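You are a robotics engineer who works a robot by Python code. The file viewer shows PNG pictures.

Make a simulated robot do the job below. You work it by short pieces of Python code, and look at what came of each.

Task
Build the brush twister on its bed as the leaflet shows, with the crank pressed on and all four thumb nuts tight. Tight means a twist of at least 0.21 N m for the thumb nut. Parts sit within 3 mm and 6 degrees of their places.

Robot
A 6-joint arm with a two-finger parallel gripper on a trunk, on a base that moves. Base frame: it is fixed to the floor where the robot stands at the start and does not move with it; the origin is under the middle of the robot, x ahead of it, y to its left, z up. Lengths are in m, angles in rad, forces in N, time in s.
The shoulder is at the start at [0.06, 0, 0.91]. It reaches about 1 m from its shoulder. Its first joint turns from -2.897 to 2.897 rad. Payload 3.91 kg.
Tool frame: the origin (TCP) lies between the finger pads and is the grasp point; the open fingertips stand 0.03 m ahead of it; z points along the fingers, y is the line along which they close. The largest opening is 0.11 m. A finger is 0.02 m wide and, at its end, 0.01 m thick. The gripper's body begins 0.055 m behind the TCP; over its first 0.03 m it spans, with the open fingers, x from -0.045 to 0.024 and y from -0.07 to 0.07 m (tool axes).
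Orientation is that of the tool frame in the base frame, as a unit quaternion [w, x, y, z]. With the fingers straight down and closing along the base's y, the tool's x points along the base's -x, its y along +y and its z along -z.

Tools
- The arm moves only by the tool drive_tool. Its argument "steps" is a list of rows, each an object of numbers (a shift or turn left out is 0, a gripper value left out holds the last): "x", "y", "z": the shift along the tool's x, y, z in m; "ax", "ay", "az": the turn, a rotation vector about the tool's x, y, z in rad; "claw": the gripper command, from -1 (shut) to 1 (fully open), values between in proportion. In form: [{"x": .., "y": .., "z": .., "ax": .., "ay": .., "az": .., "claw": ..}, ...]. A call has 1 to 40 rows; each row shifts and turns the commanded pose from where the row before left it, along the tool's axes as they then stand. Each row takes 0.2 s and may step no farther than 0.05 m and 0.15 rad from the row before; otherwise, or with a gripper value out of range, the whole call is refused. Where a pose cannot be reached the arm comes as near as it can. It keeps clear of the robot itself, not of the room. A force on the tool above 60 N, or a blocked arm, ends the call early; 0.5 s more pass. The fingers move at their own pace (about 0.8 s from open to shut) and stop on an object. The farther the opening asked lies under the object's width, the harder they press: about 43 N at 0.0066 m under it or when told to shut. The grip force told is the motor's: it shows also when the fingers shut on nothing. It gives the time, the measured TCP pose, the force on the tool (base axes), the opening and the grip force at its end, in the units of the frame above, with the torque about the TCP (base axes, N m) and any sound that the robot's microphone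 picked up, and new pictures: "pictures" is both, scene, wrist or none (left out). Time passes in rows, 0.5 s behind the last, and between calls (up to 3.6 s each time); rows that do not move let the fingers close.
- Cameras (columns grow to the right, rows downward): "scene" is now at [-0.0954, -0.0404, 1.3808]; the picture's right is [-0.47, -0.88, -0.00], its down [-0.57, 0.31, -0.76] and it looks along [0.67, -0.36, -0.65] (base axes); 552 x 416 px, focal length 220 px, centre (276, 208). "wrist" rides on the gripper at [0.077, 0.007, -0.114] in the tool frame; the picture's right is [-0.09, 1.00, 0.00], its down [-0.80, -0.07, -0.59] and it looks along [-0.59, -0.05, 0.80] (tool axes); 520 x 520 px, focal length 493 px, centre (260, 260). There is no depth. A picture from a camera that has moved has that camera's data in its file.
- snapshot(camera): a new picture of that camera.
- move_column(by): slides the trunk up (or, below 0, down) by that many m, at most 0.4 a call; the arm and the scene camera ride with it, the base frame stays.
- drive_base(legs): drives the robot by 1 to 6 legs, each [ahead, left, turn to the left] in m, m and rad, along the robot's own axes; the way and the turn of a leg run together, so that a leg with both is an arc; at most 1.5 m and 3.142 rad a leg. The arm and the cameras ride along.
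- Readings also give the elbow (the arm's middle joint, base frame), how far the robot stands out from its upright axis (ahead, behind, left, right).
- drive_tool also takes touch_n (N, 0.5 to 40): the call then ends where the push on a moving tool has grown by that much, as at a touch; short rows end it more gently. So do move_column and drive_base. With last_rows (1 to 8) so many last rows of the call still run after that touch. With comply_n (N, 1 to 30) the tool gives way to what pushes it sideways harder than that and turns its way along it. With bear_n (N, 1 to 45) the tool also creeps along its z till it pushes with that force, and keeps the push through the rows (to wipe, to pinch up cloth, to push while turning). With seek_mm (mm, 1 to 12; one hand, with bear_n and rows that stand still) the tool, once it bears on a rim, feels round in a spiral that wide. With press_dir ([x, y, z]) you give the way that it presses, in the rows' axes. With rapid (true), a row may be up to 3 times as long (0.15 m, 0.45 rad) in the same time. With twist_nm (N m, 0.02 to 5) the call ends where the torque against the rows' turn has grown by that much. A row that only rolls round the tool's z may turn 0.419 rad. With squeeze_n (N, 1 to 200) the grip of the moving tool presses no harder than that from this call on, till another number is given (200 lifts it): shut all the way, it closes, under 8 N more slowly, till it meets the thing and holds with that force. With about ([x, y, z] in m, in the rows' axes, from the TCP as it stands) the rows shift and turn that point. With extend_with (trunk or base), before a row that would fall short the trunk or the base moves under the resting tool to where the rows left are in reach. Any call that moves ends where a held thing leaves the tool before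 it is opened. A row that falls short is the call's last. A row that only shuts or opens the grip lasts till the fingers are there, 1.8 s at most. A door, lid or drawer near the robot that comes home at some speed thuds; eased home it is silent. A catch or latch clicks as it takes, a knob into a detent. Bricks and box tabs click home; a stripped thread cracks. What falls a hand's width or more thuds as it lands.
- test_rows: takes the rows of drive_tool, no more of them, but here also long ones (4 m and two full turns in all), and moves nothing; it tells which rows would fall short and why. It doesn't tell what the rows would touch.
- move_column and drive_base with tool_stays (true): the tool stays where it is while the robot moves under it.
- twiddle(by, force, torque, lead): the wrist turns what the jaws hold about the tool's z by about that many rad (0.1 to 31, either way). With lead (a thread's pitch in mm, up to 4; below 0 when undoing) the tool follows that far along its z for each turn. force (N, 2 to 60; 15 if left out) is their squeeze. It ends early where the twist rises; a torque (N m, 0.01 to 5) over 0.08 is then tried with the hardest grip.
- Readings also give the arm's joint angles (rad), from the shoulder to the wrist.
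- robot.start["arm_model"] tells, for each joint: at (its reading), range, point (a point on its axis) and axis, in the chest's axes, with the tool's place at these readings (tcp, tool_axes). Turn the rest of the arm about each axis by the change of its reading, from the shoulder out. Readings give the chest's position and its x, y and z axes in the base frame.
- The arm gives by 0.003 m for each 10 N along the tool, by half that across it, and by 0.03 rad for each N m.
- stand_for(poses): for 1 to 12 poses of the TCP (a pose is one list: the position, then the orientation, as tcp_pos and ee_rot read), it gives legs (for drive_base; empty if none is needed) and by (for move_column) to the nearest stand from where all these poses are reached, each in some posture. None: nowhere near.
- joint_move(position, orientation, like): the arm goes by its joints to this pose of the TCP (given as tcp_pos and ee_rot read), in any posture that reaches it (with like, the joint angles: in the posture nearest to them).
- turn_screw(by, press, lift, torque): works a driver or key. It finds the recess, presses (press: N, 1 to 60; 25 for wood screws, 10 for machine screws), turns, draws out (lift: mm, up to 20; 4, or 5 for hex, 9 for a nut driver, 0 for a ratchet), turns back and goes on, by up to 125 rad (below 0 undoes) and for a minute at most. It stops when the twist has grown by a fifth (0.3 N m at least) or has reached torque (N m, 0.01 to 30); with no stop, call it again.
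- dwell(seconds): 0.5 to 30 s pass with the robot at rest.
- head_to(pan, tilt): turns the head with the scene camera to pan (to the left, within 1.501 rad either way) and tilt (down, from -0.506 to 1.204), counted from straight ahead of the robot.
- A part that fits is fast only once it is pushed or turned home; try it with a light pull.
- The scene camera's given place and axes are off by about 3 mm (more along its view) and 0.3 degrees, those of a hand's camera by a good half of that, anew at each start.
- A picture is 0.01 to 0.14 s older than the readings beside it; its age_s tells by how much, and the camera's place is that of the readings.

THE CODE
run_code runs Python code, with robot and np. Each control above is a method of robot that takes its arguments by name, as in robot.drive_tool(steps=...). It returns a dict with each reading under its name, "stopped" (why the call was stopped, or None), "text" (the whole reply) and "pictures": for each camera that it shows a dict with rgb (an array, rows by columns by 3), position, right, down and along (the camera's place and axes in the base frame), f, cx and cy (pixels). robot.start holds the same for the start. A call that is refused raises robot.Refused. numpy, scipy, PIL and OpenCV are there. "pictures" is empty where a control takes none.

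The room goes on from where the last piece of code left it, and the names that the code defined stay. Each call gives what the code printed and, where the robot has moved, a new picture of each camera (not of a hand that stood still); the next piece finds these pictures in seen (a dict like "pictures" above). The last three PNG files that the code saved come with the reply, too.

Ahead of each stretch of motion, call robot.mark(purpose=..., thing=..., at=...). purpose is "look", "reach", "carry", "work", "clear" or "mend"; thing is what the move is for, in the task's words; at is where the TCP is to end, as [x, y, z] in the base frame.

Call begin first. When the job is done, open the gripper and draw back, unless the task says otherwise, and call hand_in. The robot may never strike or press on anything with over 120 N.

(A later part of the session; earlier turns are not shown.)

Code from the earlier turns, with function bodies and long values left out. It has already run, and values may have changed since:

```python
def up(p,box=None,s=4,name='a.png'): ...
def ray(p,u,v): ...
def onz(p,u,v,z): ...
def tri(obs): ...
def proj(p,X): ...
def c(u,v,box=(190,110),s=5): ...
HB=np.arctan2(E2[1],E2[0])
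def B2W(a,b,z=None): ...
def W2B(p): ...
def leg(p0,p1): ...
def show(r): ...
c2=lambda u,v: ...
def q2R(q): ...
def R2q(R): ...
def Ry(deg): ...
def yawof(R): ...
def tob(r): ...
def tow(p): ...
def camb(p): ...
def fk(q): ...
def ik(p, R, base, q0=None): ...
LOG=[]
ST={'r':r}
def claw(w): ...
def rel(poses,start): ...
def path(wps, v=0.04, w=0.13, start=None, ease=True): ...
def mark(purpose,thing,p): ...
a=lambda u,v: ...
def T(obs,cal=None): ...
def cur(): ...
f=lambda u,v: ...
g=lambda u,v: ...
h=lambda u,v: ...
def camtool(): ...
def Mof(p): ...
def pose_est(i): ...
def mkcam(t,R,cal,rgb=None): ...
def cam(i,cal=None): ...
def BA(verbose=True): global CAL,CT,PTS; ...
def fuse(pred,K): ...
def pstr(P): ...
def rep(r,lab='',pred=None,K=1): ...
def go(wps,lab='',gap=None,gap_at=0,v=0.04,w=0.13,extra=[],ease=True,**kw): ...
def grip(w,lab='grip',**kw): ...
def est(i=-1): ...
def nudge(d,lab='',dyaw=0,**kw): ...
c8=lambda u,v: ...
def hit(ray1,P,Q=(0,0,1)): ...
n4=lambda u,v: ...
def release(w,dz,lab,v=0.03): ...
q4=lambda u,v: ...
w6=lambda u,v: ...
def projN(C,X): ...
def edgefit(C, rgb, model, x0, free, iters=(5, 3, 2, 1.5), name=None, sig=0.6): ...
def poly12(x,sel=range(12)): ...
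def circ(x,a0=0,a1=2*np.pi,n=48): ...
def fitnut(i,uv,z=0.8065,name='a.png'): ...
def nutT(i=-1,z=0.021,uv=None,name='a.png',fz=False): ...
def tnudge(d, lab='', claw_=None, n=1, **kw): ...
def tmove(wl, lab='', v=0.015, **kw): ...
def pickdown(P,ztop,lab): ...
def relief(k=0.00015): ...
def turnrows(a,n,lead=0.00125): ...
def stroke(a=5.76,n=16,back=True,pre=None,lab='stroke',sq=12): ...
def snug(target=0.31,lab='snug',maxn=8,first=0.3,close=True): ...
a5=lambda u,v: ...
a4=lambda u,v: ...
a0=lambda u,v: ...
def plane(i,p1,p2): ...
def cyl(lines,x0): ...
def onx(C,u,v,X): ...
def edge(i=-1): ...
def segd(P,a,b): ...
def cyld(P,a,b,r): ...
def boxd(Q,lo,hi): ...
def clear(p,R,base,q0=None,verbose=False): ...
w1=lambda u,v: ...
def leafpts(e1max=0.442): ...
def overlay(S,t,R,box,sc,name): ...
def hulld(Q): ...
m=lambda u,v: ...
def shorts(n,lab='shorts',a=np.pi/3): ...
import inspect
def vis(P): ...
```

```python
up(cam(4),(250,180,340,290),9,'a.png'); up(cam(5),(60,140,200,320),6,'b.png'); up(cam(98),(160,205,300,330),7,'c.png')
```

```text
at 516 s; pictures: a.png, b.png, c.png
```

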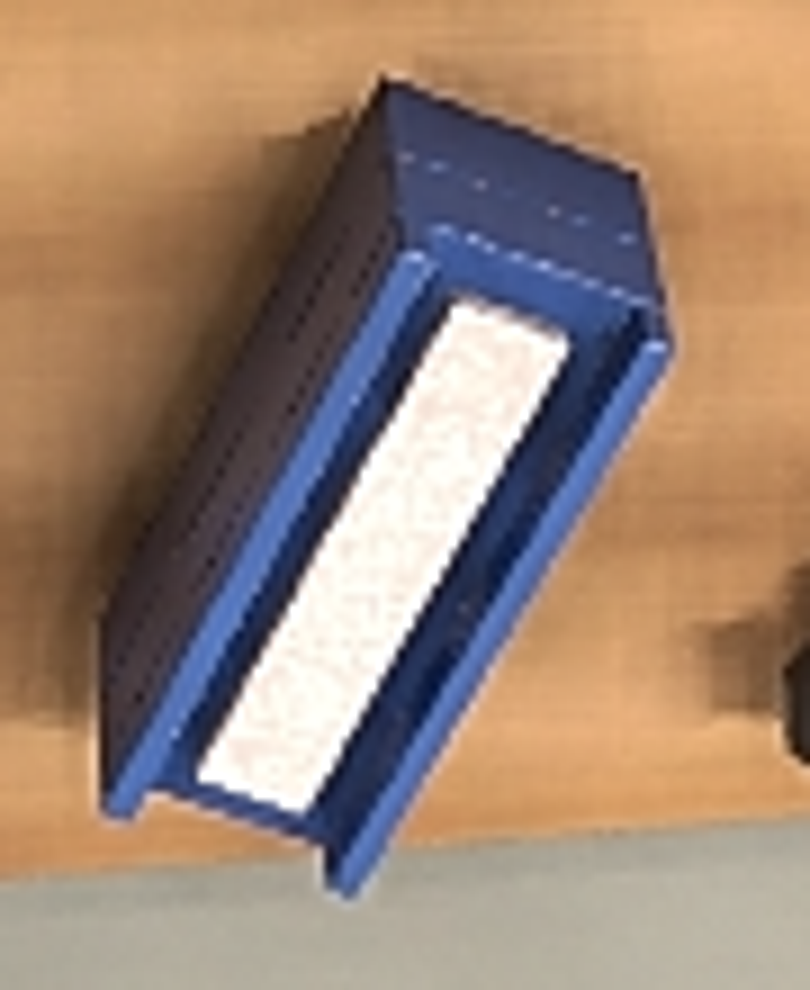

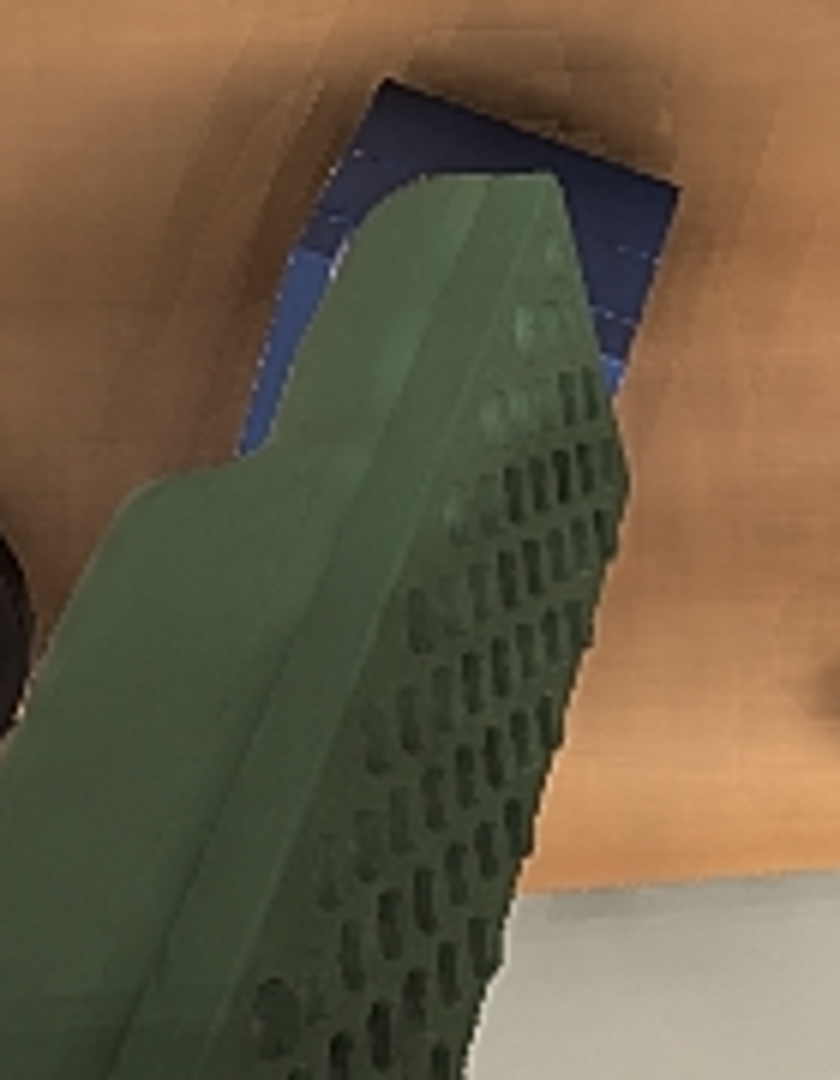

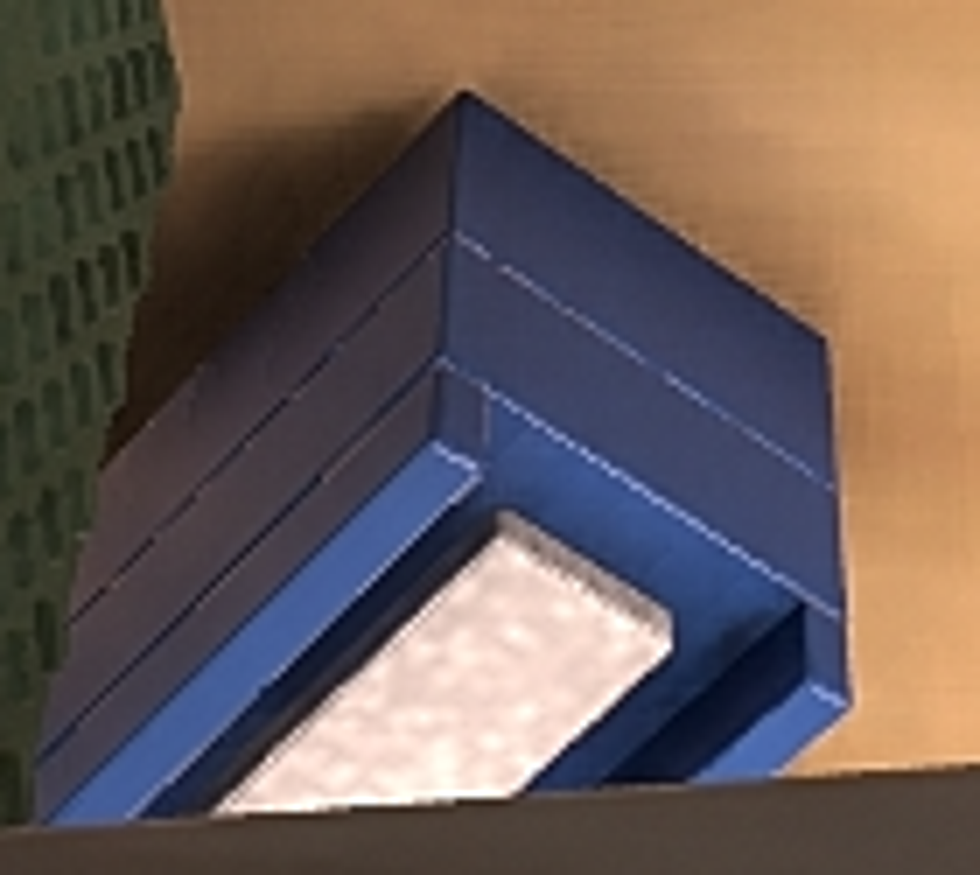

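```python
from scipy.optimize import least_squares
def boxpt(x,a,b,h):
    c=np.array([x[0],x[1],0]); th=np.radians(x[2])
    L=np.array([np.sin(th),np.cos(th),0]); Wd=np.array([np.cos(th),-np.sin(th),0])
    return c+a*x[3]/2*L+b*x[4]/2*Wd+np.array([0,0,x[5]+h*x[6]])
z4=lambda u,v:(250+u/9,180+v/9); z5=lambda u,v:(60+u/6,140+v/6); z98=lambda u,v:(160+u/7,205+v/7)
obs=[(4,z4(385,76),(-1,1,0)),(4,z4(640,173),(-1,-1,0)),(4,z4(404,250),(-1,1,1)),(4,z4(672,348),(-1,-1,1)),(4,z4(104,815),(1,1,1)),(4,z4(353,900),(1,-1,1)),(4,z4(100,620),(1,1,0)),
(5,z5(385,76),(-1,1,0)),(5,z5(682,185),(-1,-1,0)),(5,z5(293,248),(-1,1,1)),
(98,z98(465,90),(-1,1,0)),(98,z98(830,337),(-1,-1,0)),(98,z98(435,442),(-1,1,1)),(98,z98(851,705),(-1,-1,1)),
(44,(834/2,380/2),(-1,1,0)),(44,(1006/2,539/2),(-1,-1,1)),(44,(630/2,621/2),(1,1,0)),
(65,(806/2,61/2),(-1,-1,1))]
def res(x): return np.concatenate([np.array(proj(cam(i),boxpt(x,*abh)))-np.array(uv) for i,uv,abh in obs])
s=least_squares(res,[0.222,0.468,30,0.08,0.031,0.787,0.04],x_scale=[.001,.001,1,.001,.001,.001,.001],loss='soft_l1')
print(np.round(s.x,4)); print(np.round(res(s.x).reshape(-1,2),1).tolist())
HX=s.x
up(cam(2),(215,5,255,100),10,'a.png')
up(cam(31),(360,50,520,250),5,'b.png')
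r=robot.snapshot(camera='scene'); up(r['pictures']['scene'],None,2,'c.png')
```

```text
[ 0.2237  0.4698 27.9876  0.0797  0.0313  0.7877  0.0376]
[[-0.5, -0.1], [-0.6, -0.1], [-0.3, -0.2], [-0.0, 0.0], [-0.4, 0.0], [-0.0, -0.1], [-0.1, 0.4], [0.3, 0.8], [-0.4, 0.5], [0.6, 0.0], [0.2, -0.5], [-0.4, -0.3], [0.2, -0.8], [0.1, -0.6], [-0.5, 0.4], [1.1, 1.9], [0.3, -0.1], [0.1, 0.0]]
at 516 s; pictures: a.png, b.png, c.png
```

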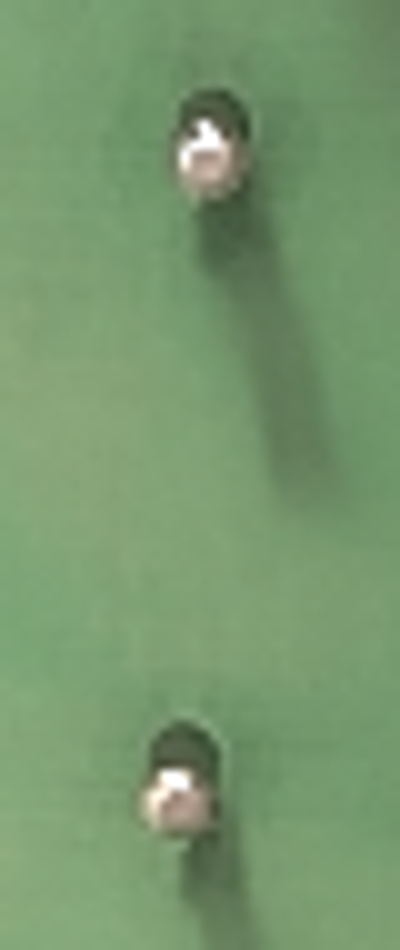

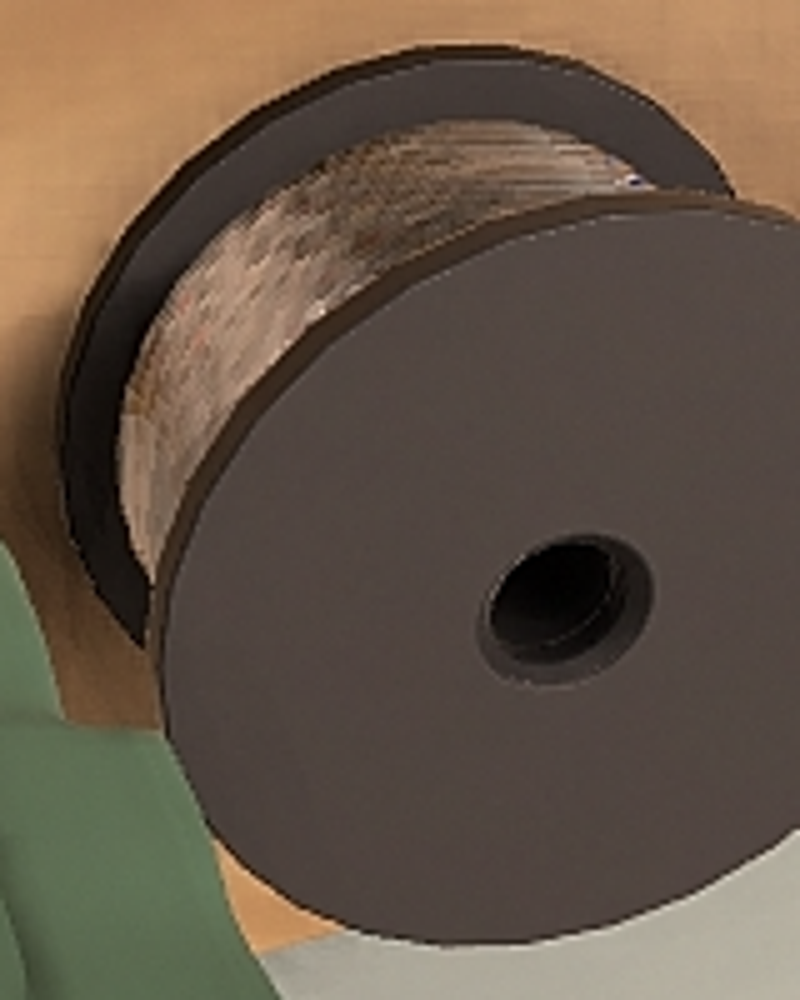

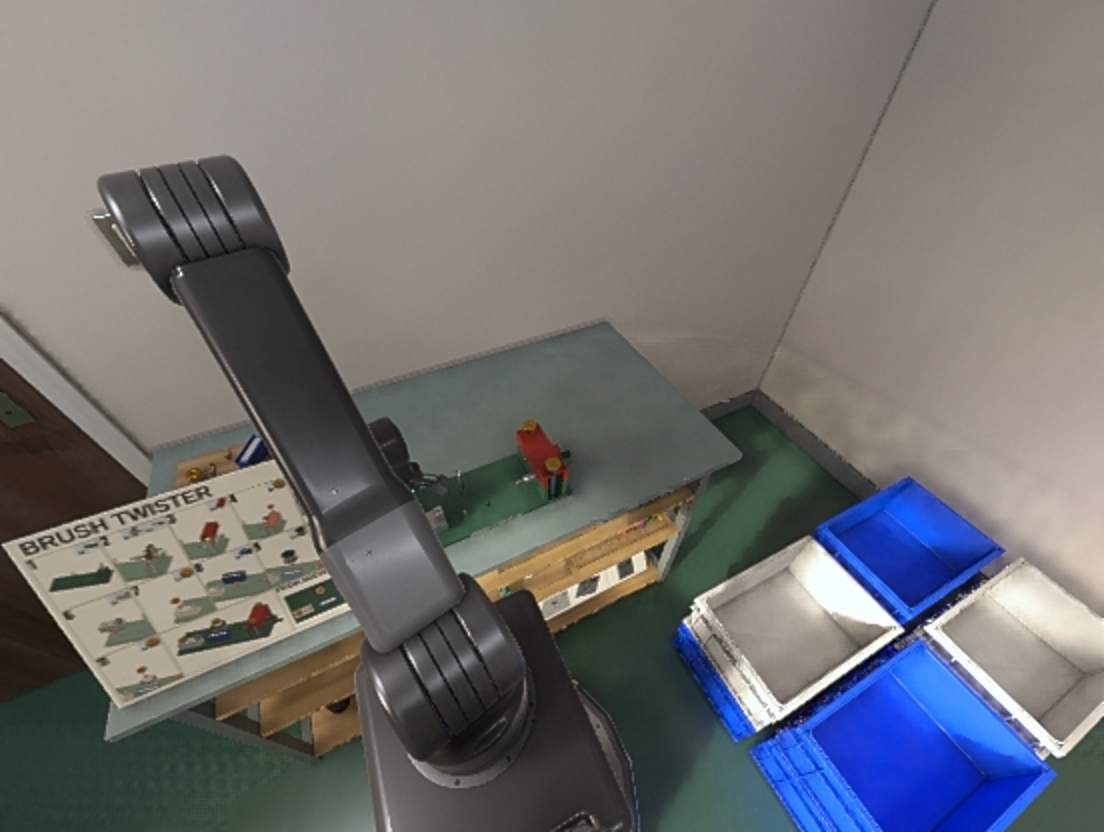

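```python
C=cam(2)
pA=onz(C,235.8,21.3,0.8074); pB=onz(C,232.6,85.5,0.8074)
print(pA,pB,np.linalg.norm(pA-pB))
sp=T([(cam(4),213.5,263.5),(cam(31),473.2,171.7)]) if False else None
try:
    print(T([(4,213.5,263.5),(31,473.2,171.7)]))
except Exception as e: print(e)
up(cam(1),None,2,'a.png'); up(cam(0),None,2,'b.png')
import glob,os
print(sorted(glob.glob('*.png')))
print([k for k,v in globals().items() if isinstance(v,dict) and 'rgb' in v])
```

```text
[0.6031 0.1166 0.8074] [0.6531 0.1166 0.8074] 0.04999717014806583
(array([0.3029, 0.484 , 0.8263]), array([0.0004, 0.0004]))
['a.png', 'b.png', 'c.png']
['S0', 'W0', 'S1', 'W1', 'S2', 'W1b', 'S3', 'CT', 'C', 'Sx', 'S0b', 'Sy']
at 516 s; pictures: a.png, b.png
```

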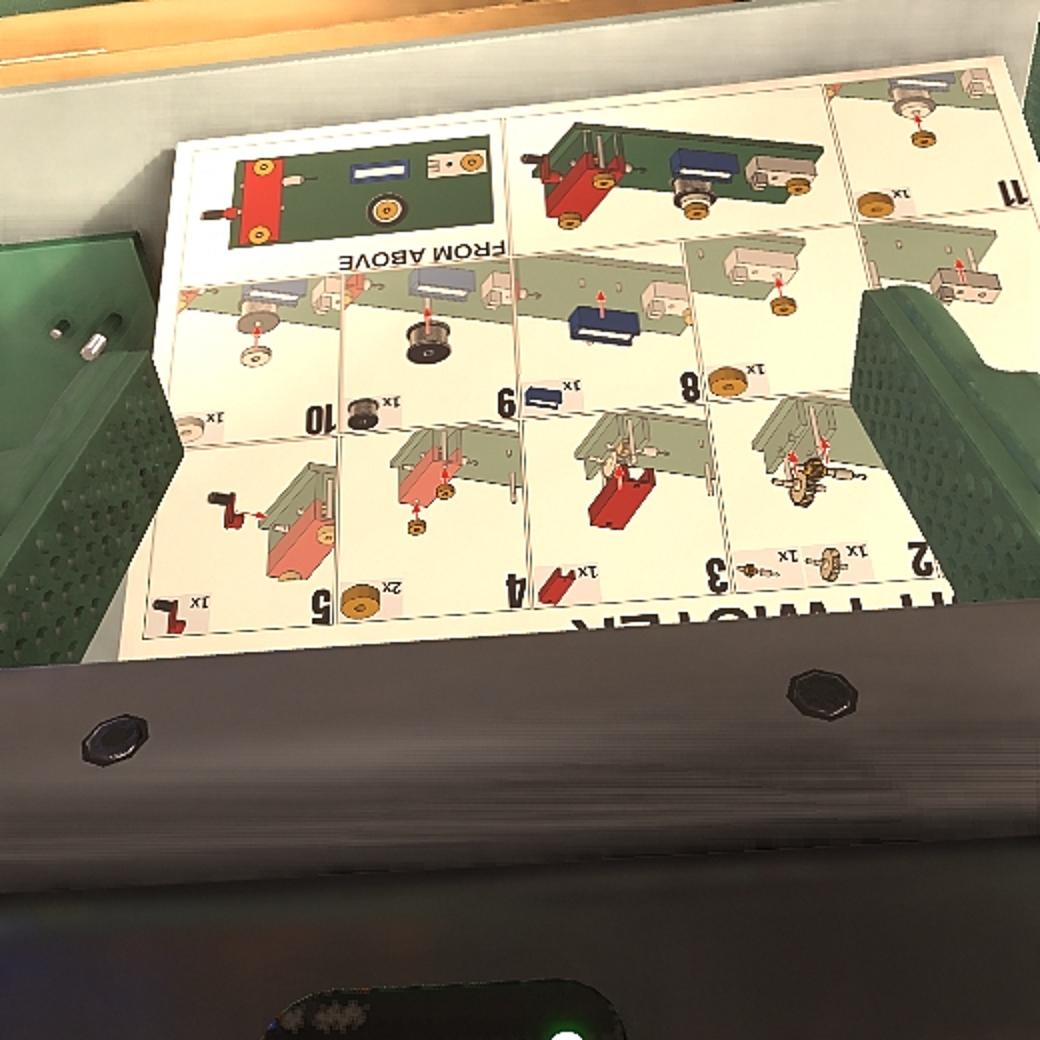

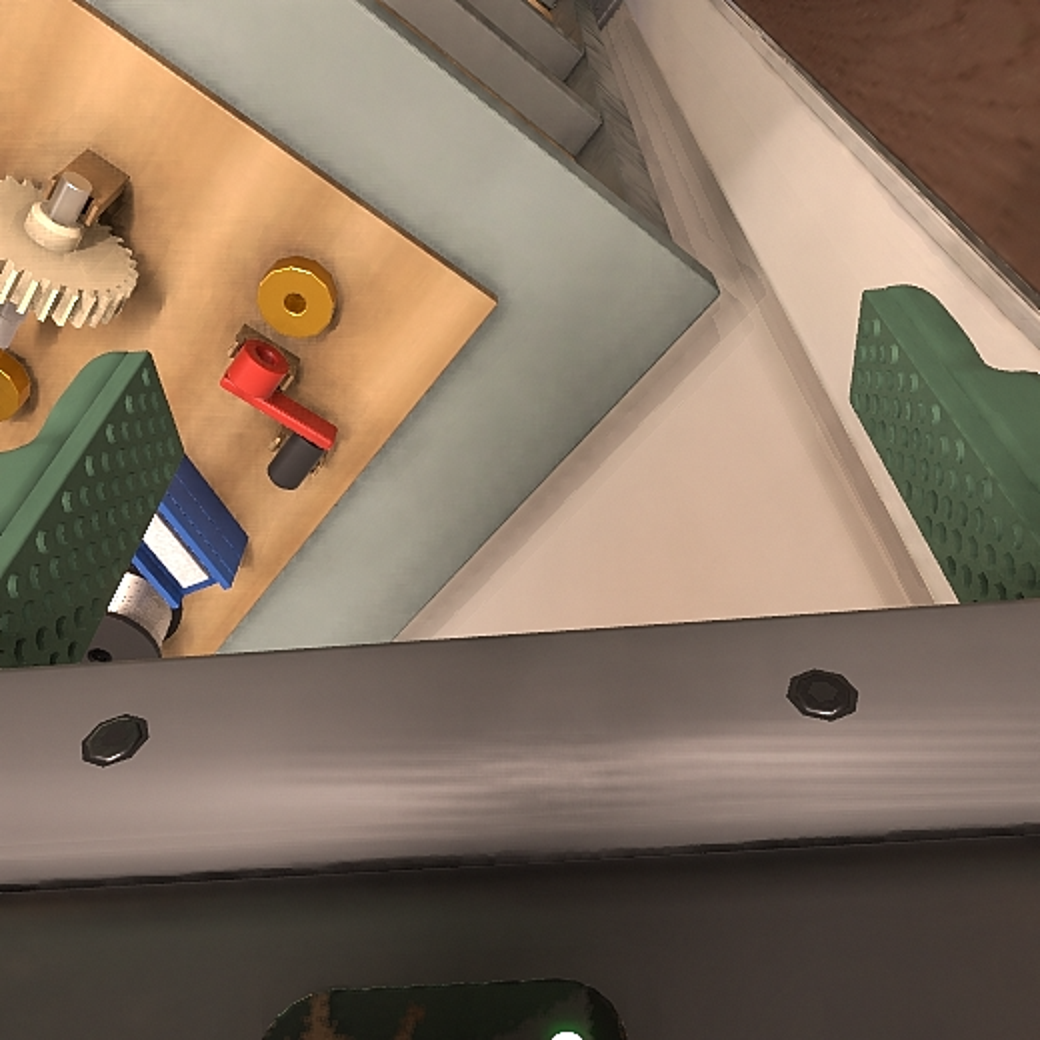

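```python
poses={'hold pick':((0.2237,0.4698,0.83),-28),'hold place-90':((0.6281,0.1166,0.835),-90),'hold place90':((0.6281,0.1166,0.835),90),
'spool pick':((0.3029,0.484,0.83),0),'washer0':((0.2895,0.2838,0.82),0),'washer90':((0.2895,0.2838,0.82),90),'washer-90':((0.2895,0.2838,0.82),-90),'washer180':((0.2895,0.2838,0.82),180),'washer-135':((0.2895,0.2838,0.82),-135),'nut1':((0.1007,0.4665,0.825),21)}
for y in range(-180,180,30): poses['stud %d'%y]=((0.6171,0.1834,0.875),y)
for b in (0.33,0.42,0.513):
    print('base',b)
    for k,(p,y) in poses.items():
        try: print('  ',k,clear(np.array(p),Ry(y),(b,-0.297,1.119,0)))
        except Exception as e: print('  ',k,'ERR',e)
```

```text
{'wrist': 26, 'fore': 5, 'elbow': 225, 'upper': 231, 'tube': 68, 'body': 86, 'bump': 73, 'cam': 136}, array([-0.3669,  1.1282,  0.    ,  1.402 ,  0.0003,  0.6114,  2.7231]))
   nut1 (np.float64(4.151426944500378e-12), {'wrist': 194, 'fore': 2, 'elbow': 36, 'upper': 61, 'tube': 247, 'body': 257, 'bump': 279, 'cam': 187}, array([-0.5102,  1.5889,  0.    ,  0.2138,  0.0002,  1.339 ,  0.1438]))
   stud -180 (np.float64(0.03113856040719517), {'wrist': 32, 'fore': 42, 'elbow': 301, 'upper': 281, 'tube': 108, 'body': 105, 'bump': 105, 'cam': 167}, array([ 0.2387,  0.937 ,  0.    ,  1.7868, -0.3653,  0.3785, -3.002 ]))
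   stud -150 (np.float64(1.2976482390457937e-11), {'wrist': 61, 'fore': 76, 'elbow': 306, 'upper': 283, 'tube': 139, 'body': 103, 'bump': 114, 'cam': 141}, array([0.2979, 0.9367, 0.    , 1.6628, 0.0003, 0.5422, 2.32  ]))
   stud -120 (np.float64(3.72927399084487e-09), {'wrist': 61, 'fore': 76, 'elbow': 306, 'upper': 283, 'tube': 139, 'body': 118, 'bump': 140, 'cam': 90}, array([0.2979, 0.9367, 0.    , 1.6628, 0.0003, 0.5422, 1.7964]))
   stud -90 (np.float64(1.7949761553754697e-12), {'wrist': 61, 'fore': 76, 'elbow': 306, 'upper': 283, 'tube': 139, 'body': 149, 'bump': 175, 'cam': 68}, array([0.298 , 0.9367, 0.    , 1.6628, 0.0003, 0.5422, 1.2727]))
   stud -60 (np.float64(2.325541776920058e-12), {'wrist': 61, 'fore': 76, 'elbow': 306, 'upper': 283, 'tube': 139, 'body': 137, 'bump': 162, 'cam': 69}, array([0.298 , 0.9367, 0.    , 1.6628, 0.0003, 0.5422, 0.7491]))
   stud -30 (np.float64(3.669372859068027e-12), {'wrist': 61, 'fore': 76, 'elbow': 306, 'upper': 283, 'tube': 139, 'body': 109, 'bump': 129, 'cam': 102}, array([0.298 , 0.9367, 0.    , 1.6628, 0.0003, 0.5422, 0.2255]))
   stud 0 (np.float64(2.205018395075229e-12), {'wrist': 61, 'fore': 76, 'elbow': 306, 'upper': 283, 'tube': 139, 'body': 105, 'bump': 109, 'cam': 148}, array([ 0.2981,  0.9367,  0.    ,  1.6627,  0.0003,  0.5422, -0.2981]))
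   stud 30 (np.float64(4.822004527078082e-12), {'wrist': 61, 'fore': 76, 'elbow': 306, 'upper': 283, 'tube': 139, 'body': 104, 'bump': 97, 'cam': 167}, array([ 0.2981,  0.9368,  0.    ,  1.6627,  0.0003,  0.5423, -0.8217]))
   stud 60 (np.float64(2.0672330200450453e-10), {'wrist': 61, 'fore': 76, 'elbow': 306, 'upper': 283, 'tube': 139, 'body': 119, 'bump': 101, 'cam': 188}, array([ 0.298 ,  0.9368,  0.    ,  1.6626,  0.0003,  0.5423, -1.3453]))
   stud 90 (np.float64(1.4213052032669777e-12), {'wrist': 61, 'fore': 76, 'elbow': 306, 'upper': 283, 'tube': 139, 'body': 151, 'bump': 130, 'cam': 205}, array([ 0.298 ,  0.9368,  0.    ,  1.6626,  0.0003,  0.5423, -1.8689]))
   stud 120 (np.float64(3.0585650055270396e-11), {'wrist': 61, 'fore': 76, 'elbow': 306, 'upper': 283, 'tube': 139, 'body': 139, 'bump': 118, 'cam': 198}, array([ 0.298 ,  0.9368,  0.    ,  1.6626,  0.0003,  0.5423, -2.3924]))
   stud 150 (np.float64(4.204900357438825e-11), {'wrist': 61, 'fore': 76, 'elbow': 306, 'upper': 283, 'tube': 139, 'body': 110, 'bump': 95, 'cam': 184}, array([ 0.2979,  0.9368,  0.    ,  1.6627,  0.0003,  0.5423, -2.916 ]))
base 0.513
   hold pick (np.float64(1.2592393733960816e-10), {'wrist': 199, 'fore': 20, 'elbow': 54, 'upper': 79, 'tube': 250, 'body': 252, 'bump': 273, 'cam': 197}, array([-0.4737,  1.5413,  0.    ,  0.3074,  0.0002,  1.2929,  0.9624]))
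   hold place-90 (np.float64(1.279965298175436e-11), {'wrist': 79, 'fore': 89, 'elbow': 299, 'upper': 282, 'tube': 150, 'body': 160, 'bump': 186, 'cam': 79}, array([0.139 , 0.976 , 0.    , 1.923 , 0.0006, 0.2427, 1.4314]))
   hold place90 (np.float64(5.8824643601640224e-09), {'wrist': 79, 'fore': 89, 'elbow': 299, 'upper': 282, 'tube': 150, 'body': 162, 'bump': 141, 'cam': 216}, array([ 0.139 ,  0.9761,  0.    ,  1.9228,  0.0006,  0.2428, -1.7102]))
   spool pick (np.float64(4.38294788863859e-09), {'wrist': 222, 'fore': 39, 'elbow': 71, 'upper': 95, 'tube': 264, 'body': 292, 'bump': 317, 'cam': 204}, array([-0.3702,  1.4951,  0.    ,  0.4136,  0.0002,  1.2329,  0.3702]))
   washer0 (np.float64(1.8723561921934224e-10), {'wrist': 14, 'fore': -5, 'elbow': 218, 'upper': 231, 'tube': 68, 'body': 121, 'bump': 143, 'cam': 33}, array([-0.5203,  1.162 ,  0.    ,  1.2975,  0.0003,  0.6822,  0.5203]))
   washer90 (np.float64(2.8318831787445424e-11), {'wrist': 14, 'fore': -4, 'elbow': 218, 'upper': 231, 'tube': 68, 'body': 83, 'bump': 83, 'cam': 102}, array([-0.5203,  1.162 ,  0.    ,  1.2973,  0.0003,  0.6823, -1.0506]))
   washer-90 (np.float64(4.940884656313141e-13), {'wrist': 14, 'fore': -5, 'elbow': 218, 'upper': 231, 'tube': 67, 'body': 83, 'bump': 83, 'cam': 115}, array([-0.5204,  1.162 ,  0.    ,  1.2974,  0.0003,  0.6822,  2.0911]))
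   washer180 (np.float64(5.751132818567285e-11), {'wrist': 14, 'fore': -5, 'elbow': 218, 'upper': 231, 'tube': 68, 'body': 122, 'bump': 104, 'cam': 151}, array([-0.5203,  1.162 ,  0.    ,  1.2973,  0.0003,  0.6823, -2.6213]))
   washer-135 (np.float64(1.2702591669985974e-09), {'wrist': 14, 'fore': -5, 'elbow': 218, 'upper': 231, 'tube': 68, 'body': 86, 'bump': 73, 'cam': 136}, array([-0.5204,  1.162 ,  0.    ,  1.2974,  0.0003,  0.6823,  2.8765]))
   nut1 (np.float64(0.02059574819440958), {'wrist': 161, 'fore': -28, 'elbow': 17, 'upper': 42, 'tube': 224, 'body': 257, 'bump': 279, 'cam': 187}, array([-0.613 ,  1.6675,  0.    ,  0.0349, -0.0065,  1.3664,  0.2477]))
   stud -180 (np.float64(0.01605494799931689), {'wrist': 48, 'fore': 62, 'elbow': 315, 'upper': 292, 'tube': 124, 'body': 105, 'bump': 105, 'cam': 167}, array([ 0.0537,  0.9098,  0.    ,  1.8115, -0.1838,  0.41  , -3.002 ]))
   stud -150 (np.float64(4.410188794842564e-10), {'wrist': 64, 'fore': 77, 'elbow': 319, 'upper': 295, 'tube': 139, 'body': 103, 'bump': 114, 'cam': 141}, array([0.0921, 0.9081, 0.    , 1.7592, 0.0003, 0.4743, 2.5258]))
   stud -120 (np.float64(1.874777410407186e-08), {'wrist': 64, 'fore': 77, 'elbow': 319, 'upper': 295, 'tube': 139, 'body': 118, 'bump': 140, 'cam': 90}, array([0.0921, 0.9081, 0.    , 1.7593, 0.0003, 0.4743, 2.0022]))
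   stud -90 (np.float64(6.219547190084245e-11), {'wrist': 64, 'fore': 77, 'elbow': 319, 'upper': 295, 'tube': 139, 'body': 149, 'bump': 175, 'cam': 68}, array([0.0921, 0.9081, 0.    , 1.7593, 0.0003, 0.4743, 1.4786]))
   stud -60 (np.float64(4.1945772906473125e-15), {'wrist': 64, 'fore': 77, 'elbow': 319, 'upper': 295, 'tube': 139, 'body': 137, 'bump': 162, 'cam': 69}, array([0.0921, 0.9081, 0.    , 1.7593, 0.0003, 0.4743, 0.9549]))
   stud -30 (np.float64(2.0198768524561766e-15), {'wrist': 64, 'fore': 77, 'elbow': 319, 'upper': 295, 'tube': 139, 'body': 109, 'bump': 129, 'cam': 102}, array([0.0922, 0.9081, 0.    , 1.7593, 0.0003, 0.4743, 0.4313]))
   stud 0 (np.float64(5.035673136299581e-15), {'wrist': 64, 'fore': 77, 'elbow': 319, 'upper': 295, 'tube': 139, 'body': 105, 'bump': 109, 'cam': 148}, array([ 0.0922,  0.9081,  0.    ,  1.7592,  0.0003,  0.4743, -0.0923]))
   stud 30 (np.float64(6.93375076673163e-14), {'wrist': 64, 'fore': 77, 'elbow': 319, 'upper': 295, 'tube': 139, 'body': 104, 'bump': 97, 'cam': 167}, array([ 0.0922,  0.9081,  0.    ,  1.7592,  0.0003,  0.4744, -0.6159]))
   stud 60 (np.float64(4.046050896771346e-12), {'wrist': 64, 'fore': 77, 'elbow': 319, 'upper': 295, 'tube': 139, 'body': 119, 'bump': 101, 'cam': 188}, array([ 0.0922,  0.9082,  0.    ,  1.7591,  0.0003,  0.4744, -1.1395]))
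   stud 90 (np.float64(7.750973790056402e-09), {'wrist': 64, 'fore': 77, 'elbow': 319, 'upper': 295, 'tube': 139, 'body': 151, 'bump': 130, 'cam': 205}, array([ 0.0922,  0.9082,  0.    ,  1.7591,  0.0003,  0.4744, -1.6631]))
   stud 120 (np.float64(2.1843515800965645e-12), {'wrist': 64, 'fore': 77, 'elbow': 319, 'upper': 295, 'tube': 139, 'body': 139, 'bump': 118, 'cam': 198}, array([ 0.0921,  0.9082,  0.    ,  1.7591,  0.0003,  0.4744, -2.1866]))
   stud 150 (np.float64(2.2142009518216676e-10), {'wrist': 64, 'fore': 77, 'elbow': 319, 'upper': 295, 'tube': 139, 'body': 110, 'bump': 95, 'cam': 184}, array([ 0.0921,  0.9082,  0.    ,  1.7592,  0.0003,  0.4744, -2.7102]))
at 516 s; pictures: none, as the robot has not moved
```

```python
def cl(p,y,b,e2=-0.297,zc=1.119):
    e,d,q=clear(np.array(p),Ry(y),(b,e2,zc,0))
    return 'err%.3f '%e+' '.join('%s%d'%(k[:2],v) for k,v in d.items())+' q '+str(np.round(q,2))
for b in (0.25,0.29,0.33,0.37):
    print('base',b)
    for k in ['hold pick','hold place-90','spool pick','washer0','washer90','washer-90','nut1','stud 0']:
        print('  ',k,cl(*poses[k],b))
```

```text
base 0.25
   hold pick err0.000 wr231 fo76 el120 up137 tu250 bo252 bu273 ca197 q [-0.13  1.38  0.    0.69  0.    1.07  0.62]
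   hold place-90 err0.000 wr77 fo83 el267 up273 tu150 bo160 bu186 ca79 q [0.69 1.08 0.   1.47 0.   0.59 0.88]
   spool pick err0.000 wr257 fo71 el104 up121 tu264 bo292 bu317 ca204 q [-0.02  1.41  0.    0.6   0.    1.12  0.02]
   washer0 err0.000 wr56 fo22 el227 up226 tu67 bo121 bu143 ca33 q [-0.05  1.11  0.    1.45  0.    0.58  0.05]
   washer90 err0.000 wr56 fo22 el226 up226 tu68 bo83 bu83 ca102 q [-0.05  1.11  0.    1.45  0.    0.58 -1.52]
   washer-90 err0.000 wr56 fo22 el227 up226 tu67 bo83 bu83 ca115 q [-0.05  1.11  0.    1.45  0.    0.58  1.62]
   nut1 err0.000 wr213 fo60 el105 up126 tu247 bo257 bu279 ca187 q [-0.3   1.41  0.    0.62  0.    1.11 -0.07]
   stud 0 err0.000 wr72 fo77 el271 up273 tu139 bo105 bu109 ca148 q [ 0.6   1.04  0.    1.35  0.    0.75 -0.6 ]
base 0.29
   hold pick err0.000 wr225 fo73 el117 up135 tu250 bo252 bu273 ca197 q [-0.19  1.38  0.    0.68  0.    1.08  0.67]
   hold place-90 err0.000 wr76 fo84 el275 up274 tu150 bo160 bu186 ca79 q [0.63 1.05 0.   1.57 0.   0.52 0.94]
   spool pick err0.000 wr251 fo72 el106 up123 tu264 bo292 bu317 ca204 q [-0.07  1.41  0.    0.61  0.    1.12  0.07]
   washer0 err0.000 wr48 fo18 el227 up228 tu68 bo121 bu143 ca33 q [-0.13  1.11  0.    1.46  0.    0.57  0.13]
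   washer90 err0.000 wr48 fo18 el227 up228 tu68 bo83 bu83 ca102 q [-0.13  1.11  0.    1.46  0.    0.57 -1.44]
   washer-90 err0.000 wr48 fo18 el228 up228 tu67 bo83 bu83 ca115 q [-0.13  1.11  0.    1.46  0.    0.57  1.7 ]
   nut1 err0.000 wr208 fo52 el95 up119 tu247 bo257 bu279 ca187 q [-0.35  1.44  0.    0.57  0.    1.14 -0.01]
   stud 0 err0.000 wr68 fo77 el280 up276 tu139 bo105 bu109 ca148 q [ 0.54  1.01  0.    1.44  0.    0.69 -0.54]
base 0.33
   hold pick err0.000 wr220 fo69 el113 up132 tu250 bo252 bu273 ca197 q [-0.24  1.39  0.    0.65  0.    1.1   0.73]
   hold place-90 err0.000 wr75 fo84 el282 up274 tu150 bo160 bu186 ca79 q [0.56 1.03 0.   1.65 0.   0.46 1.01]
   spool pick err0.000 wr246 fo70 el105 up124 tu264 bo292 bu317 ca204 q [-0.13  1.41  0.    0.61  0.    1.12  0.13]
   washer0 err0.000 wr41 fo14 el228 up229 tu68 bo121 bu143 ca33 q [-0.2   1.11  0.    1.45  0.    0.58  0.2 ]
   washer90 err0.000 wr41 fo14 el228 up229 tu68 bo83 bu83 ca102 q [-0.2   1.11  0.    1.45  0.    0.58 -1.37]
   washer-90 err0.000 wr41 fo14 el228 up229 tu67 bo83 bu83 ca115 q [-0.2   1.11  0.    1.45  0.    0.58  1.77]
   nut1 err0.000 wr203 fo42 el83 up107 tu247 bo257 bu279 ca187 q [-0.4   1.47  0.    0.49  0.    1.18  0.04]
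   stud 0 err0.000 wr64 fo77 el289 up279 tu139 bo105 bu109 ca148 q [ 0.47  0.98  0.    1.52  0.    0.64 -0.47]
base 0.37
   hold pick err0.000 wr215 fo63 el106 up127 tu250 bo252 bu273 ca197 q [-0.29  1.41  0.    0.61  0.    1.12  0.78]
   hold place-90 err0.000 wr76 fo85 el288 up274 tu150 bo160 bu186 ca79 q [0.48 1.01 0.   1.73 0.   0.4  1.09]
   spool pick err0.000 wr240 fo67 el103 up122 tu264 bo292 bu317 ca204 q [-0.18  1.42  0.    0.6   0.    1.13  0.18]
   washer0 err0.000 wr34 fo10 el227 up230 tu68 bo121 bu143 ca33 q [-0.28  1.12  0.    1.44  0.    0.59  0.28]
   washer90 err0.000 wr34 fo10 el227 up230 tu68 bo83 bu83 ca102 q [-0.28  1.12  0.    1.44  0.    0.59 -1.29]
   washer-90 err0.000 wr34 fo10 el227 up230 tu67 bo83 bu83 ca115 q [-0.28  1.12  0.    1.44  0.    0.59  1.85]
   nut1 err0.000 wr199 fo28 el66 up91 tu247 bo257 bu279 ca187 q [-0.45  1.51  0.    0.39  0.    1.24  0.09]
   stud 0 err0.000 wr62 fo77 el297 up281 tu139 bo105 bu109 ca148 q [ 0.4   0.96  0.    1.59  0.    0.59 -0.4 ]
at 516 s; pictures: none, as the robot has not moved
```

```python
from scipy.spatial.transform import Rotation as Rot
for i in (7,16,17,26,90,91,100):
    p,R=est(i)
    e,d,q=clear(p,R,(0.33 if i<93 else 0.513,-0.297,1.119,0))
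    print(i,LOG[i][0],np.round(p,3),np.round(R[:,2],2),d)
for b in (0.30,0.33):
  for t in (0,8,15):
    for y in (0,180):
        R=Rot.from_rotvec([-np.radians(t),0,0]).as_matrix()@Ry(y)
        e,d,q=clear(np.array((0.2895,0.2838,0.818)),R,(b,-0.297,1.119,0))
        print(b,t,y,np.round(R[:,2],2),round(e,4),d)
```

```text
7 grip [0.132 0.383 0.87 ] [ 0. -0. -1.] {'wrist': 120, 'fore': 81, 'elbow': 199, 'upper': 212, 'tube': 163, 'body': 183, 'bump': 208, 'cam': 96}
16 pin touch [0.14  0.31  0.849] [-0.   -0.01 -1.  ] {'wrist': 43, 'fore': 33, 'elbow': 230, 'upper': 238, 'tube': 91, 'body': 129, 'bump': 151, 'cam': 41}
17 grip [0.14  0.31  0.849] [-0.01 -0.   -1.  ] {'wrist': 43, 'fore': 33, 'elbow': 231, 'upper': 238, 'tube': 90, 'body': 128, 'bump': 150, 'cam': 41}
26 grip [0.354 0.351 0.831] [ 0.  0. -1.] {'wrist': 118, 'fore': 64, 'elbow': 204, 'upper': 209, 'tube': 131, 'body': 173, 'bump': 195, 'cam': 85}
90 block down [0.232 0.304 0.826] [-0.01 -0.01 -1.  ] {'wrist': 52, 'fore': 27, 'elbow': 223, 'upper': 227, 'tube': 86, 'body': 118, 'bump': 140, 'cam': 45}
91 grip [0.232 0.304 0.827] [-0. -0. -1.] {'wrist': 50, 'fore': 26, 'elbow': 223, 'upper': 228, 'tube': 85, 'body': 118, 'bump': 140, 'cam': 44}
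100 nut2 grip [0.215 0.385 0.823] [-0. -0. -1.] {'wrist': 111, 'fore': 38, 'elbow': 140, 'upper': 164, 'tube': 166, 'body': 189, 'bump': 210, 'cam': 116}
0.3 0 0 [ 0.  0. -1.] 0.0 {'wrist': 47, 'fore': 16, 'elbow': 226, 'upper': 227, 'tube': 68, 'body': 122, 'bump': 144, 'cam': 34}
0.3 0 180 [ 0.  0. -1.] 0.0 {'wrist': 47, 'fore': 16, 'elbow': 226, 'upper': 227, 'tube': 68, 'body': 124, 'bump': 105, 'cam': 152}
0.3 8 0 [ 0.   -0.14 -0.99] 0.0 {'wrist': 77, 'fore': 35, 'elbow': 212, 'upper': 216, 'tube': 95, 'body': 134, 'bump': 158, 'cam': 46}
0.3 8 180 [ 0.   -0.14 -0.99] 0.0027 {'wrist': 76, 'fore': 34, 'elbow': 213, 'upper': 216, 'tube': 95, 'body': 136, 'bump': 117, 'cam': 173}
0.3 15 0 [ 0.   -0.26 -0.97] 0.0 {'wrist': 104, 'fore': 47, 'elbow': 197, 'upper': 204, 'tube': 120, 'body': 147, 'bump': 172, 'cam': 59}
0.3 15 180 [ 0.   -0.26 -0.97] 0.0051 {'wrist': 101, 'fore': 46, 'elbow': 197, 'upper': 204, 'tube': 119, 'body': 149, 'bump': 128, 'cam': 191}
0.33 0 0 [ 0.  0. -1.] 0.0 {'wrist': 41, 'fore': 13, 'elbow': 226, 'upper': 228, 'tube': 68, 'body': 122, 'bump': 144, 'cam': 34}
0.33 0 180 [ 0.  0. -1.] 0.0 {'wrist': 41, 'fore': 13, 'elbow': 226, 'upper': 228, 'tube': 68, 'body': 124, 'bump': 105, 'cam': 152}
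0.33 8 0 [ 0.   -0.14 -0.99] 0.0 {'wrist': 73, 'fore': 33, 'elbow': 212, 'upper': 217, 'tube': 95, 'body': 134, 'bump': 158, 'cam': 46}
0.33 8 180 [ 0.   -0.14 -0.99] 0.0 {'wrist': 73, 'fore': 33, 'elbow': 212, 'upper': 217, 'tube': 95, 'body': 136, 'bump': 117, 'cam': 173}
0.33 15 0 [ 0.   -0.26 -0.97] 0.0 {'wrist': 100, 'fore': 45, 'elbow': 197, 'upper': 204, 'tube': 120, 'body': 147, 'bump': 172, 'cam': 59}
0.33 15 180 [ 0.   -0.26 -0.97] 0.0 {'wrist': 100, 'fore': 45, 'elbow': 197, 'upper': 204, 'tube': 120, 'body': 149, 'bump': 128, 'cam': 191}
at 516 s; pictures: none, as the robot has not moved
```

```python
wp=[((0.505,0.116,0.885),60),((0.532,0.17,0.94),60),((0.54,0.28,0.97),42),((0.495,0.39,0.955),5),((0.4067,0.4698,0.905),-28)]
for p,y in wp: print(cl(p,y,0.513))
import itertools
prev=((0.5036,0.1153,0.857),59.6); mn=1e9
for w_ in wp:
    for s_ in np.linspace(0,1,5):
        p=np.array(prev[0])*(1-s_)+np.array(w_[0])*s_; y=prev[1]*(1-s_)+w_[1]*s_
        mn=min(mn,min(clear(p,Ry(y),(0.513,-0.297,1.119,0))[1].values()))
    prev=w_
print('min',mn, cl((0.5036,0.1153,0.857),59.6,0.513))
```

```text
err0.000 wr45 fo64 el340 up307 tu34 bo29 bu9 ca93 q [-0.21  0.83  0.    2.    0.    0.32 -0.84]
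err0.000 wr59 fo83 el377 up327 tu55 bo41 bu21 ca109 q [-0.11  0.73  0.    1.84  0.    0.58 -0.93]
err0.000 wr114 fo120 el346 up311 tu106 bo67 bu67 ca115 q [-0.07  0.81  0.    1.49  0.    0.84 -0.66]
err0.000 wr182 fo152 el265 up258 tu178 bo174 bu200 ca104 q [-0.13  1.02  0.    1.09  0.    1.03  0.05]
err0.000 wr227 fo115 el162 up176 tu250 bo232 bu256 ca186 q [-0.24  1.28  0.    0.68  0.    1.18  0.73]
min 0 err0.000 wr32 fo48 el309 up288 tu27 bo20 bu0 ca85 q [-0.21  0.91  0.    1.99  0.    0.24 -0.83]
at 516 s; pictures: none, as the robot has not moved
```

```python
mark('clear','thumb nut',(0.54,0.17,0.94))
r=grip(0.048,'tail open')
mark('reach','bristle holder',(0.2237,0.4698,0.905))
wp=[((0.507,0.116,0.885),64),((0.542,0.17,0.94),62),((0.548,0.28,0.97),42),((0.50,0.39,0.955),5),((0.4067,0.4698,0.905),-28)]
r=go(wp,'behind',gap=0.056,gap_at=4)
if r['stopped'] is None:
    r=robot.drive_base(legs=[leg(r['robot x, y, heading'],[*B2W(0.33,-0.297),HB])])
    print(r['stopped'],r['robot x, y, heading'],W2B(*r['robot x, y, heading'][:2]))
    rs=robot.snapshot(camera='wrist')
    r['pictures']['wrist']=rs['pictures']['wrist']
    rep(r,'holder above')
```

```text
[116] tail open t 517.3 stop None | meas [503.  115.2 857.8] yaw 59.04 tilt [-0.17  0.04] | F [-1.  -1.2  0. ] T [ 0.02 -0.02  0.02] gap 0.0482 gf 0.0 j6 -0.82 cz 1.1193
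    aim [503.6 115.3 857.2] yaw 59.63 tilt [-0.09  0.02]
   > mean force: [1.06, 0.73, -0.68]
[117] behind t 521.5 stop None | meas [408.1 471.5 906.4] yaw -28.38 tilt [ 0.16 -0.42] | F [-0.4  1.   0.2] T [-0.01 -0.02  0.02] gap 0.0562 gf 0.1 j6 0.74 cz 1.119
    aim [406.7 469.8 905. ] yaw -28.00 tilt [0. 0.]
Traceback (most recent call last):
  File "code125", line 8, in <module>
    print(r['stopped'],r['robot x, y, heading'],W2B(*r['robot x, y, heading'][:2]))
                                                ~~~^^^^^^^^^^^^^^^^^^^^^^^^^^^^^^^
TypeError: W2B() takes 1 positional argument but 2 were given
at 523 s; pictures: scene, wrist
```

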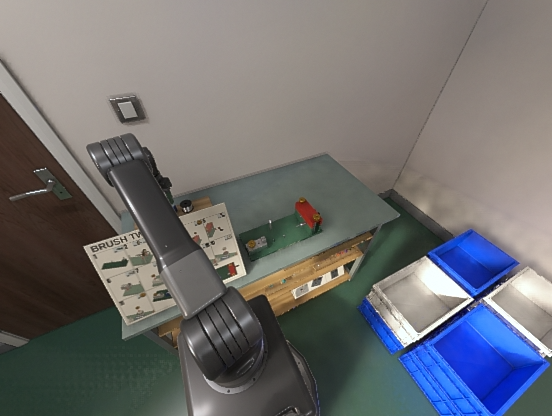

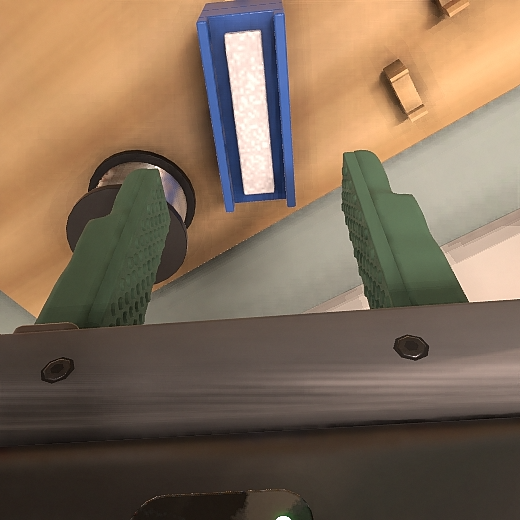

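```python
print(r['stopped'],r['robot x, y, heading'],W2B(r['robot x, y, heading'][:2]))
print(r['text'])
rep(r,'holder above')
print(len(LOG),LOG[-1][0],cur(),est(-1),ST['yaw'])
up(cam(-1),(180,0,320,220),5,'a.png')
```

```text
None [0.0676, -0.8828, 0.817] [ 0.326  -0.2973]
t: 523.4
tcp_pos: [0.5184, -0.2515, 0.9057]
ee_rot: [0.002, -0.16, 0.987, -0.002]
force: [-0.8, -0.3, -0.1]
wrist_torque: [-0.02, 0.0, -0.02]
finger_gap: 0.0562
gripper_force: 0.0
joint angles: [-0.244, 1.269, 0.0, 0.691, -0.005, 1.18, 0.737]
elbow: [0.3049, -0.4951, 1.2955]
trunk travel left (down, up): [-0.534, 0.006]
robot x, y, heading: [0.0676, -0.8828, 0.817]
stands out: [0.815, 0.28, 0.28, 0.28]
chest position: [0.0698, -0.8811, 1.1193]
chest axes: [[0.6884, 0.7253, -0.0022], [-0.7253, 0.6884, -0.0007], [0.0009, 0.0021, 1.0]]
head pan, tilt: [-0.449, 0.798]
[118] holder above t 523.4 stop None | meas [222.9 471.6 905.9] yaw -28.44 tilt [ 0.07 -0.34] | F [-0.4 -0.8 -0.1] T [-0.01 -0.01 -0.02] gap 0.0562 gf 0.0 j6 0.737 cz 1.1193
119 holder above (array([0.2229, 0.4716, 0.9059]), array([[-0.4763, -0.8793,  0.0059],
       [-0.8793,  0.4763,  0.0012],
       [-0.0039, -0.0046, -1.    ]])) (array([0.2229, 0.4716, 0.9059]), array([[-0.4763, -0.8793,  0.0059],
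       [-0.8793,  0.4763,  0.0012],
       [-0.0039, -0.0046, -1.    ]])) -28
at 523 s; pictures: a.png
```

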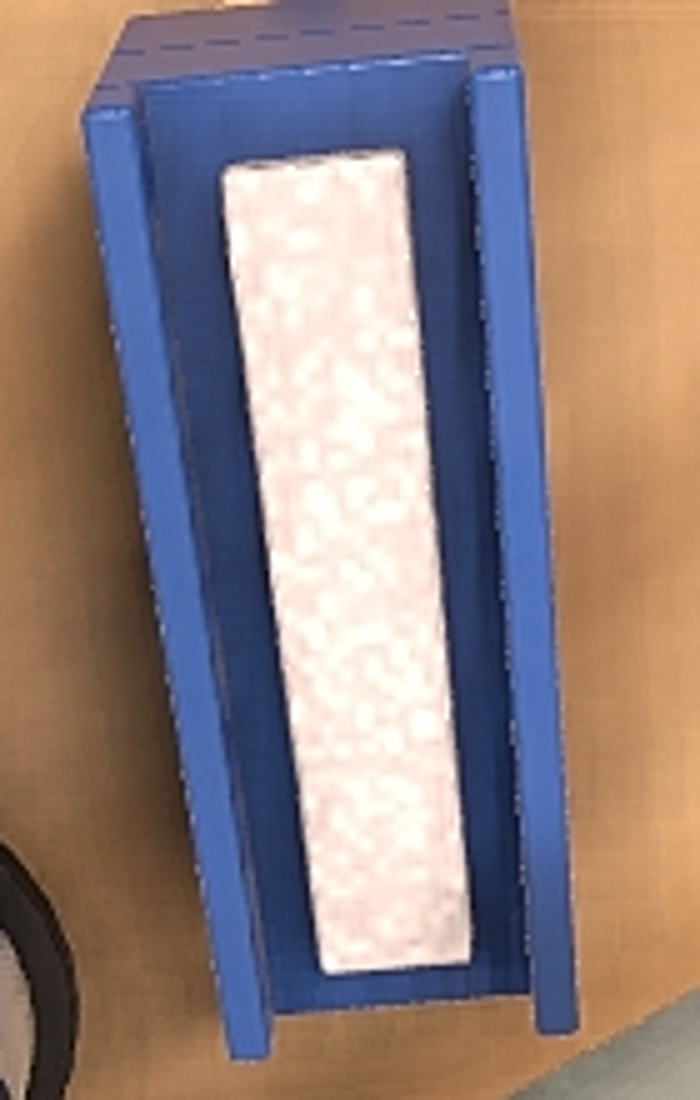

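```python
zz=lambda u,v:(180+u/5,v/5)
obs2=[(118,zz(84,110),(-1,1,1)),(118,zz(523,66),(-1,-1,1)),(118,zz(229,1062),(1,1,1)),(118,zz(580,1035),(1,-1,1)),(118,zz(131,17),(-1,1,0))]
def res2(y):
    x=HX.copy(); x[:3]=y[:3]; x[5]=y[3]; x[3]=0.080; x[4]=y[4]
    return np.concatenate([np.array(proj(cam(i),boxpt(x,*abh)))-np.array(uv) for i,uv,abh in obs2])
s=least_squares(res2,[*HX[:3],HX[5],HX[4]],x_scale=[.001,.001,1,.001,.001]); print(np.round(s.x,4),np.round(res2(s.x),1))
print(HX)
p,R=est(-1)
c=np.array([s.x[0],s.x[1],s.x[3]+HX[6]]); print('tool',np.round((c-p)@R*1000,1))
```

```text
[ 0.2235  0.4702 28.3476  0.7871  0.0318] [-0.1  0.   0.2 -0.   0.3  0.  -0.3 -0.  -0.2  0. ]
[ 0.2237  0.4698 27.9876  0.0797  0.0313  0.7877  0.0376]
tool [ 1.2 -0.8 81.2]
at 523 s; pictures: none, as the robot has not moved
```

```python
P=np.array([0.2235,0.4702,0.832])
mark('reach','bristle holder',P)
ST['yaw']=-28.4
r=go([(P,-28.3)],'holder down',gap=0.05,v=0.025)
p,R=est(-1); print('off',np.round((P-p)*1000,1))
if r['stopped'] is None and np.linalg.norm((P-p)[:2])<0.0025:
    r=grip(0,'holder grip',squeeze_n=25)
```

```text
[119] holder down t 524.9 stop None | meas [224.3 470.9 831.7] yaw -28.42 tilt [ 0.03 -0.01] | F [ 0.6 -0.1 -0.3] T [-0.01  0.03  0.02] gap 0.0502 gf 0.0 j6 0.733 cz 1.1194
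    aim [223.5 470.2 832. ] yaw -28.30 tilt [0. 0.]
off [-0.8 -0.7  0.3]
[120] holder grip t 526.0 stop None | meas [224.6 470.6 832.2] yaw -28.48 tilt [-0.1  -0.09] | F [-1.2  0.4  0.5] T [0.04 0.02 0.  ] gap 0.0317 gf 23.5 j6 0.733 cz 1.1194
    aim [223.9 470.6 831.8] yaw -28.36 tilt [ 0.01 -0.01]
   > mean force: [-0.08, 0.12, 0.06]
at 526 s; pictures: scene, wrist
```

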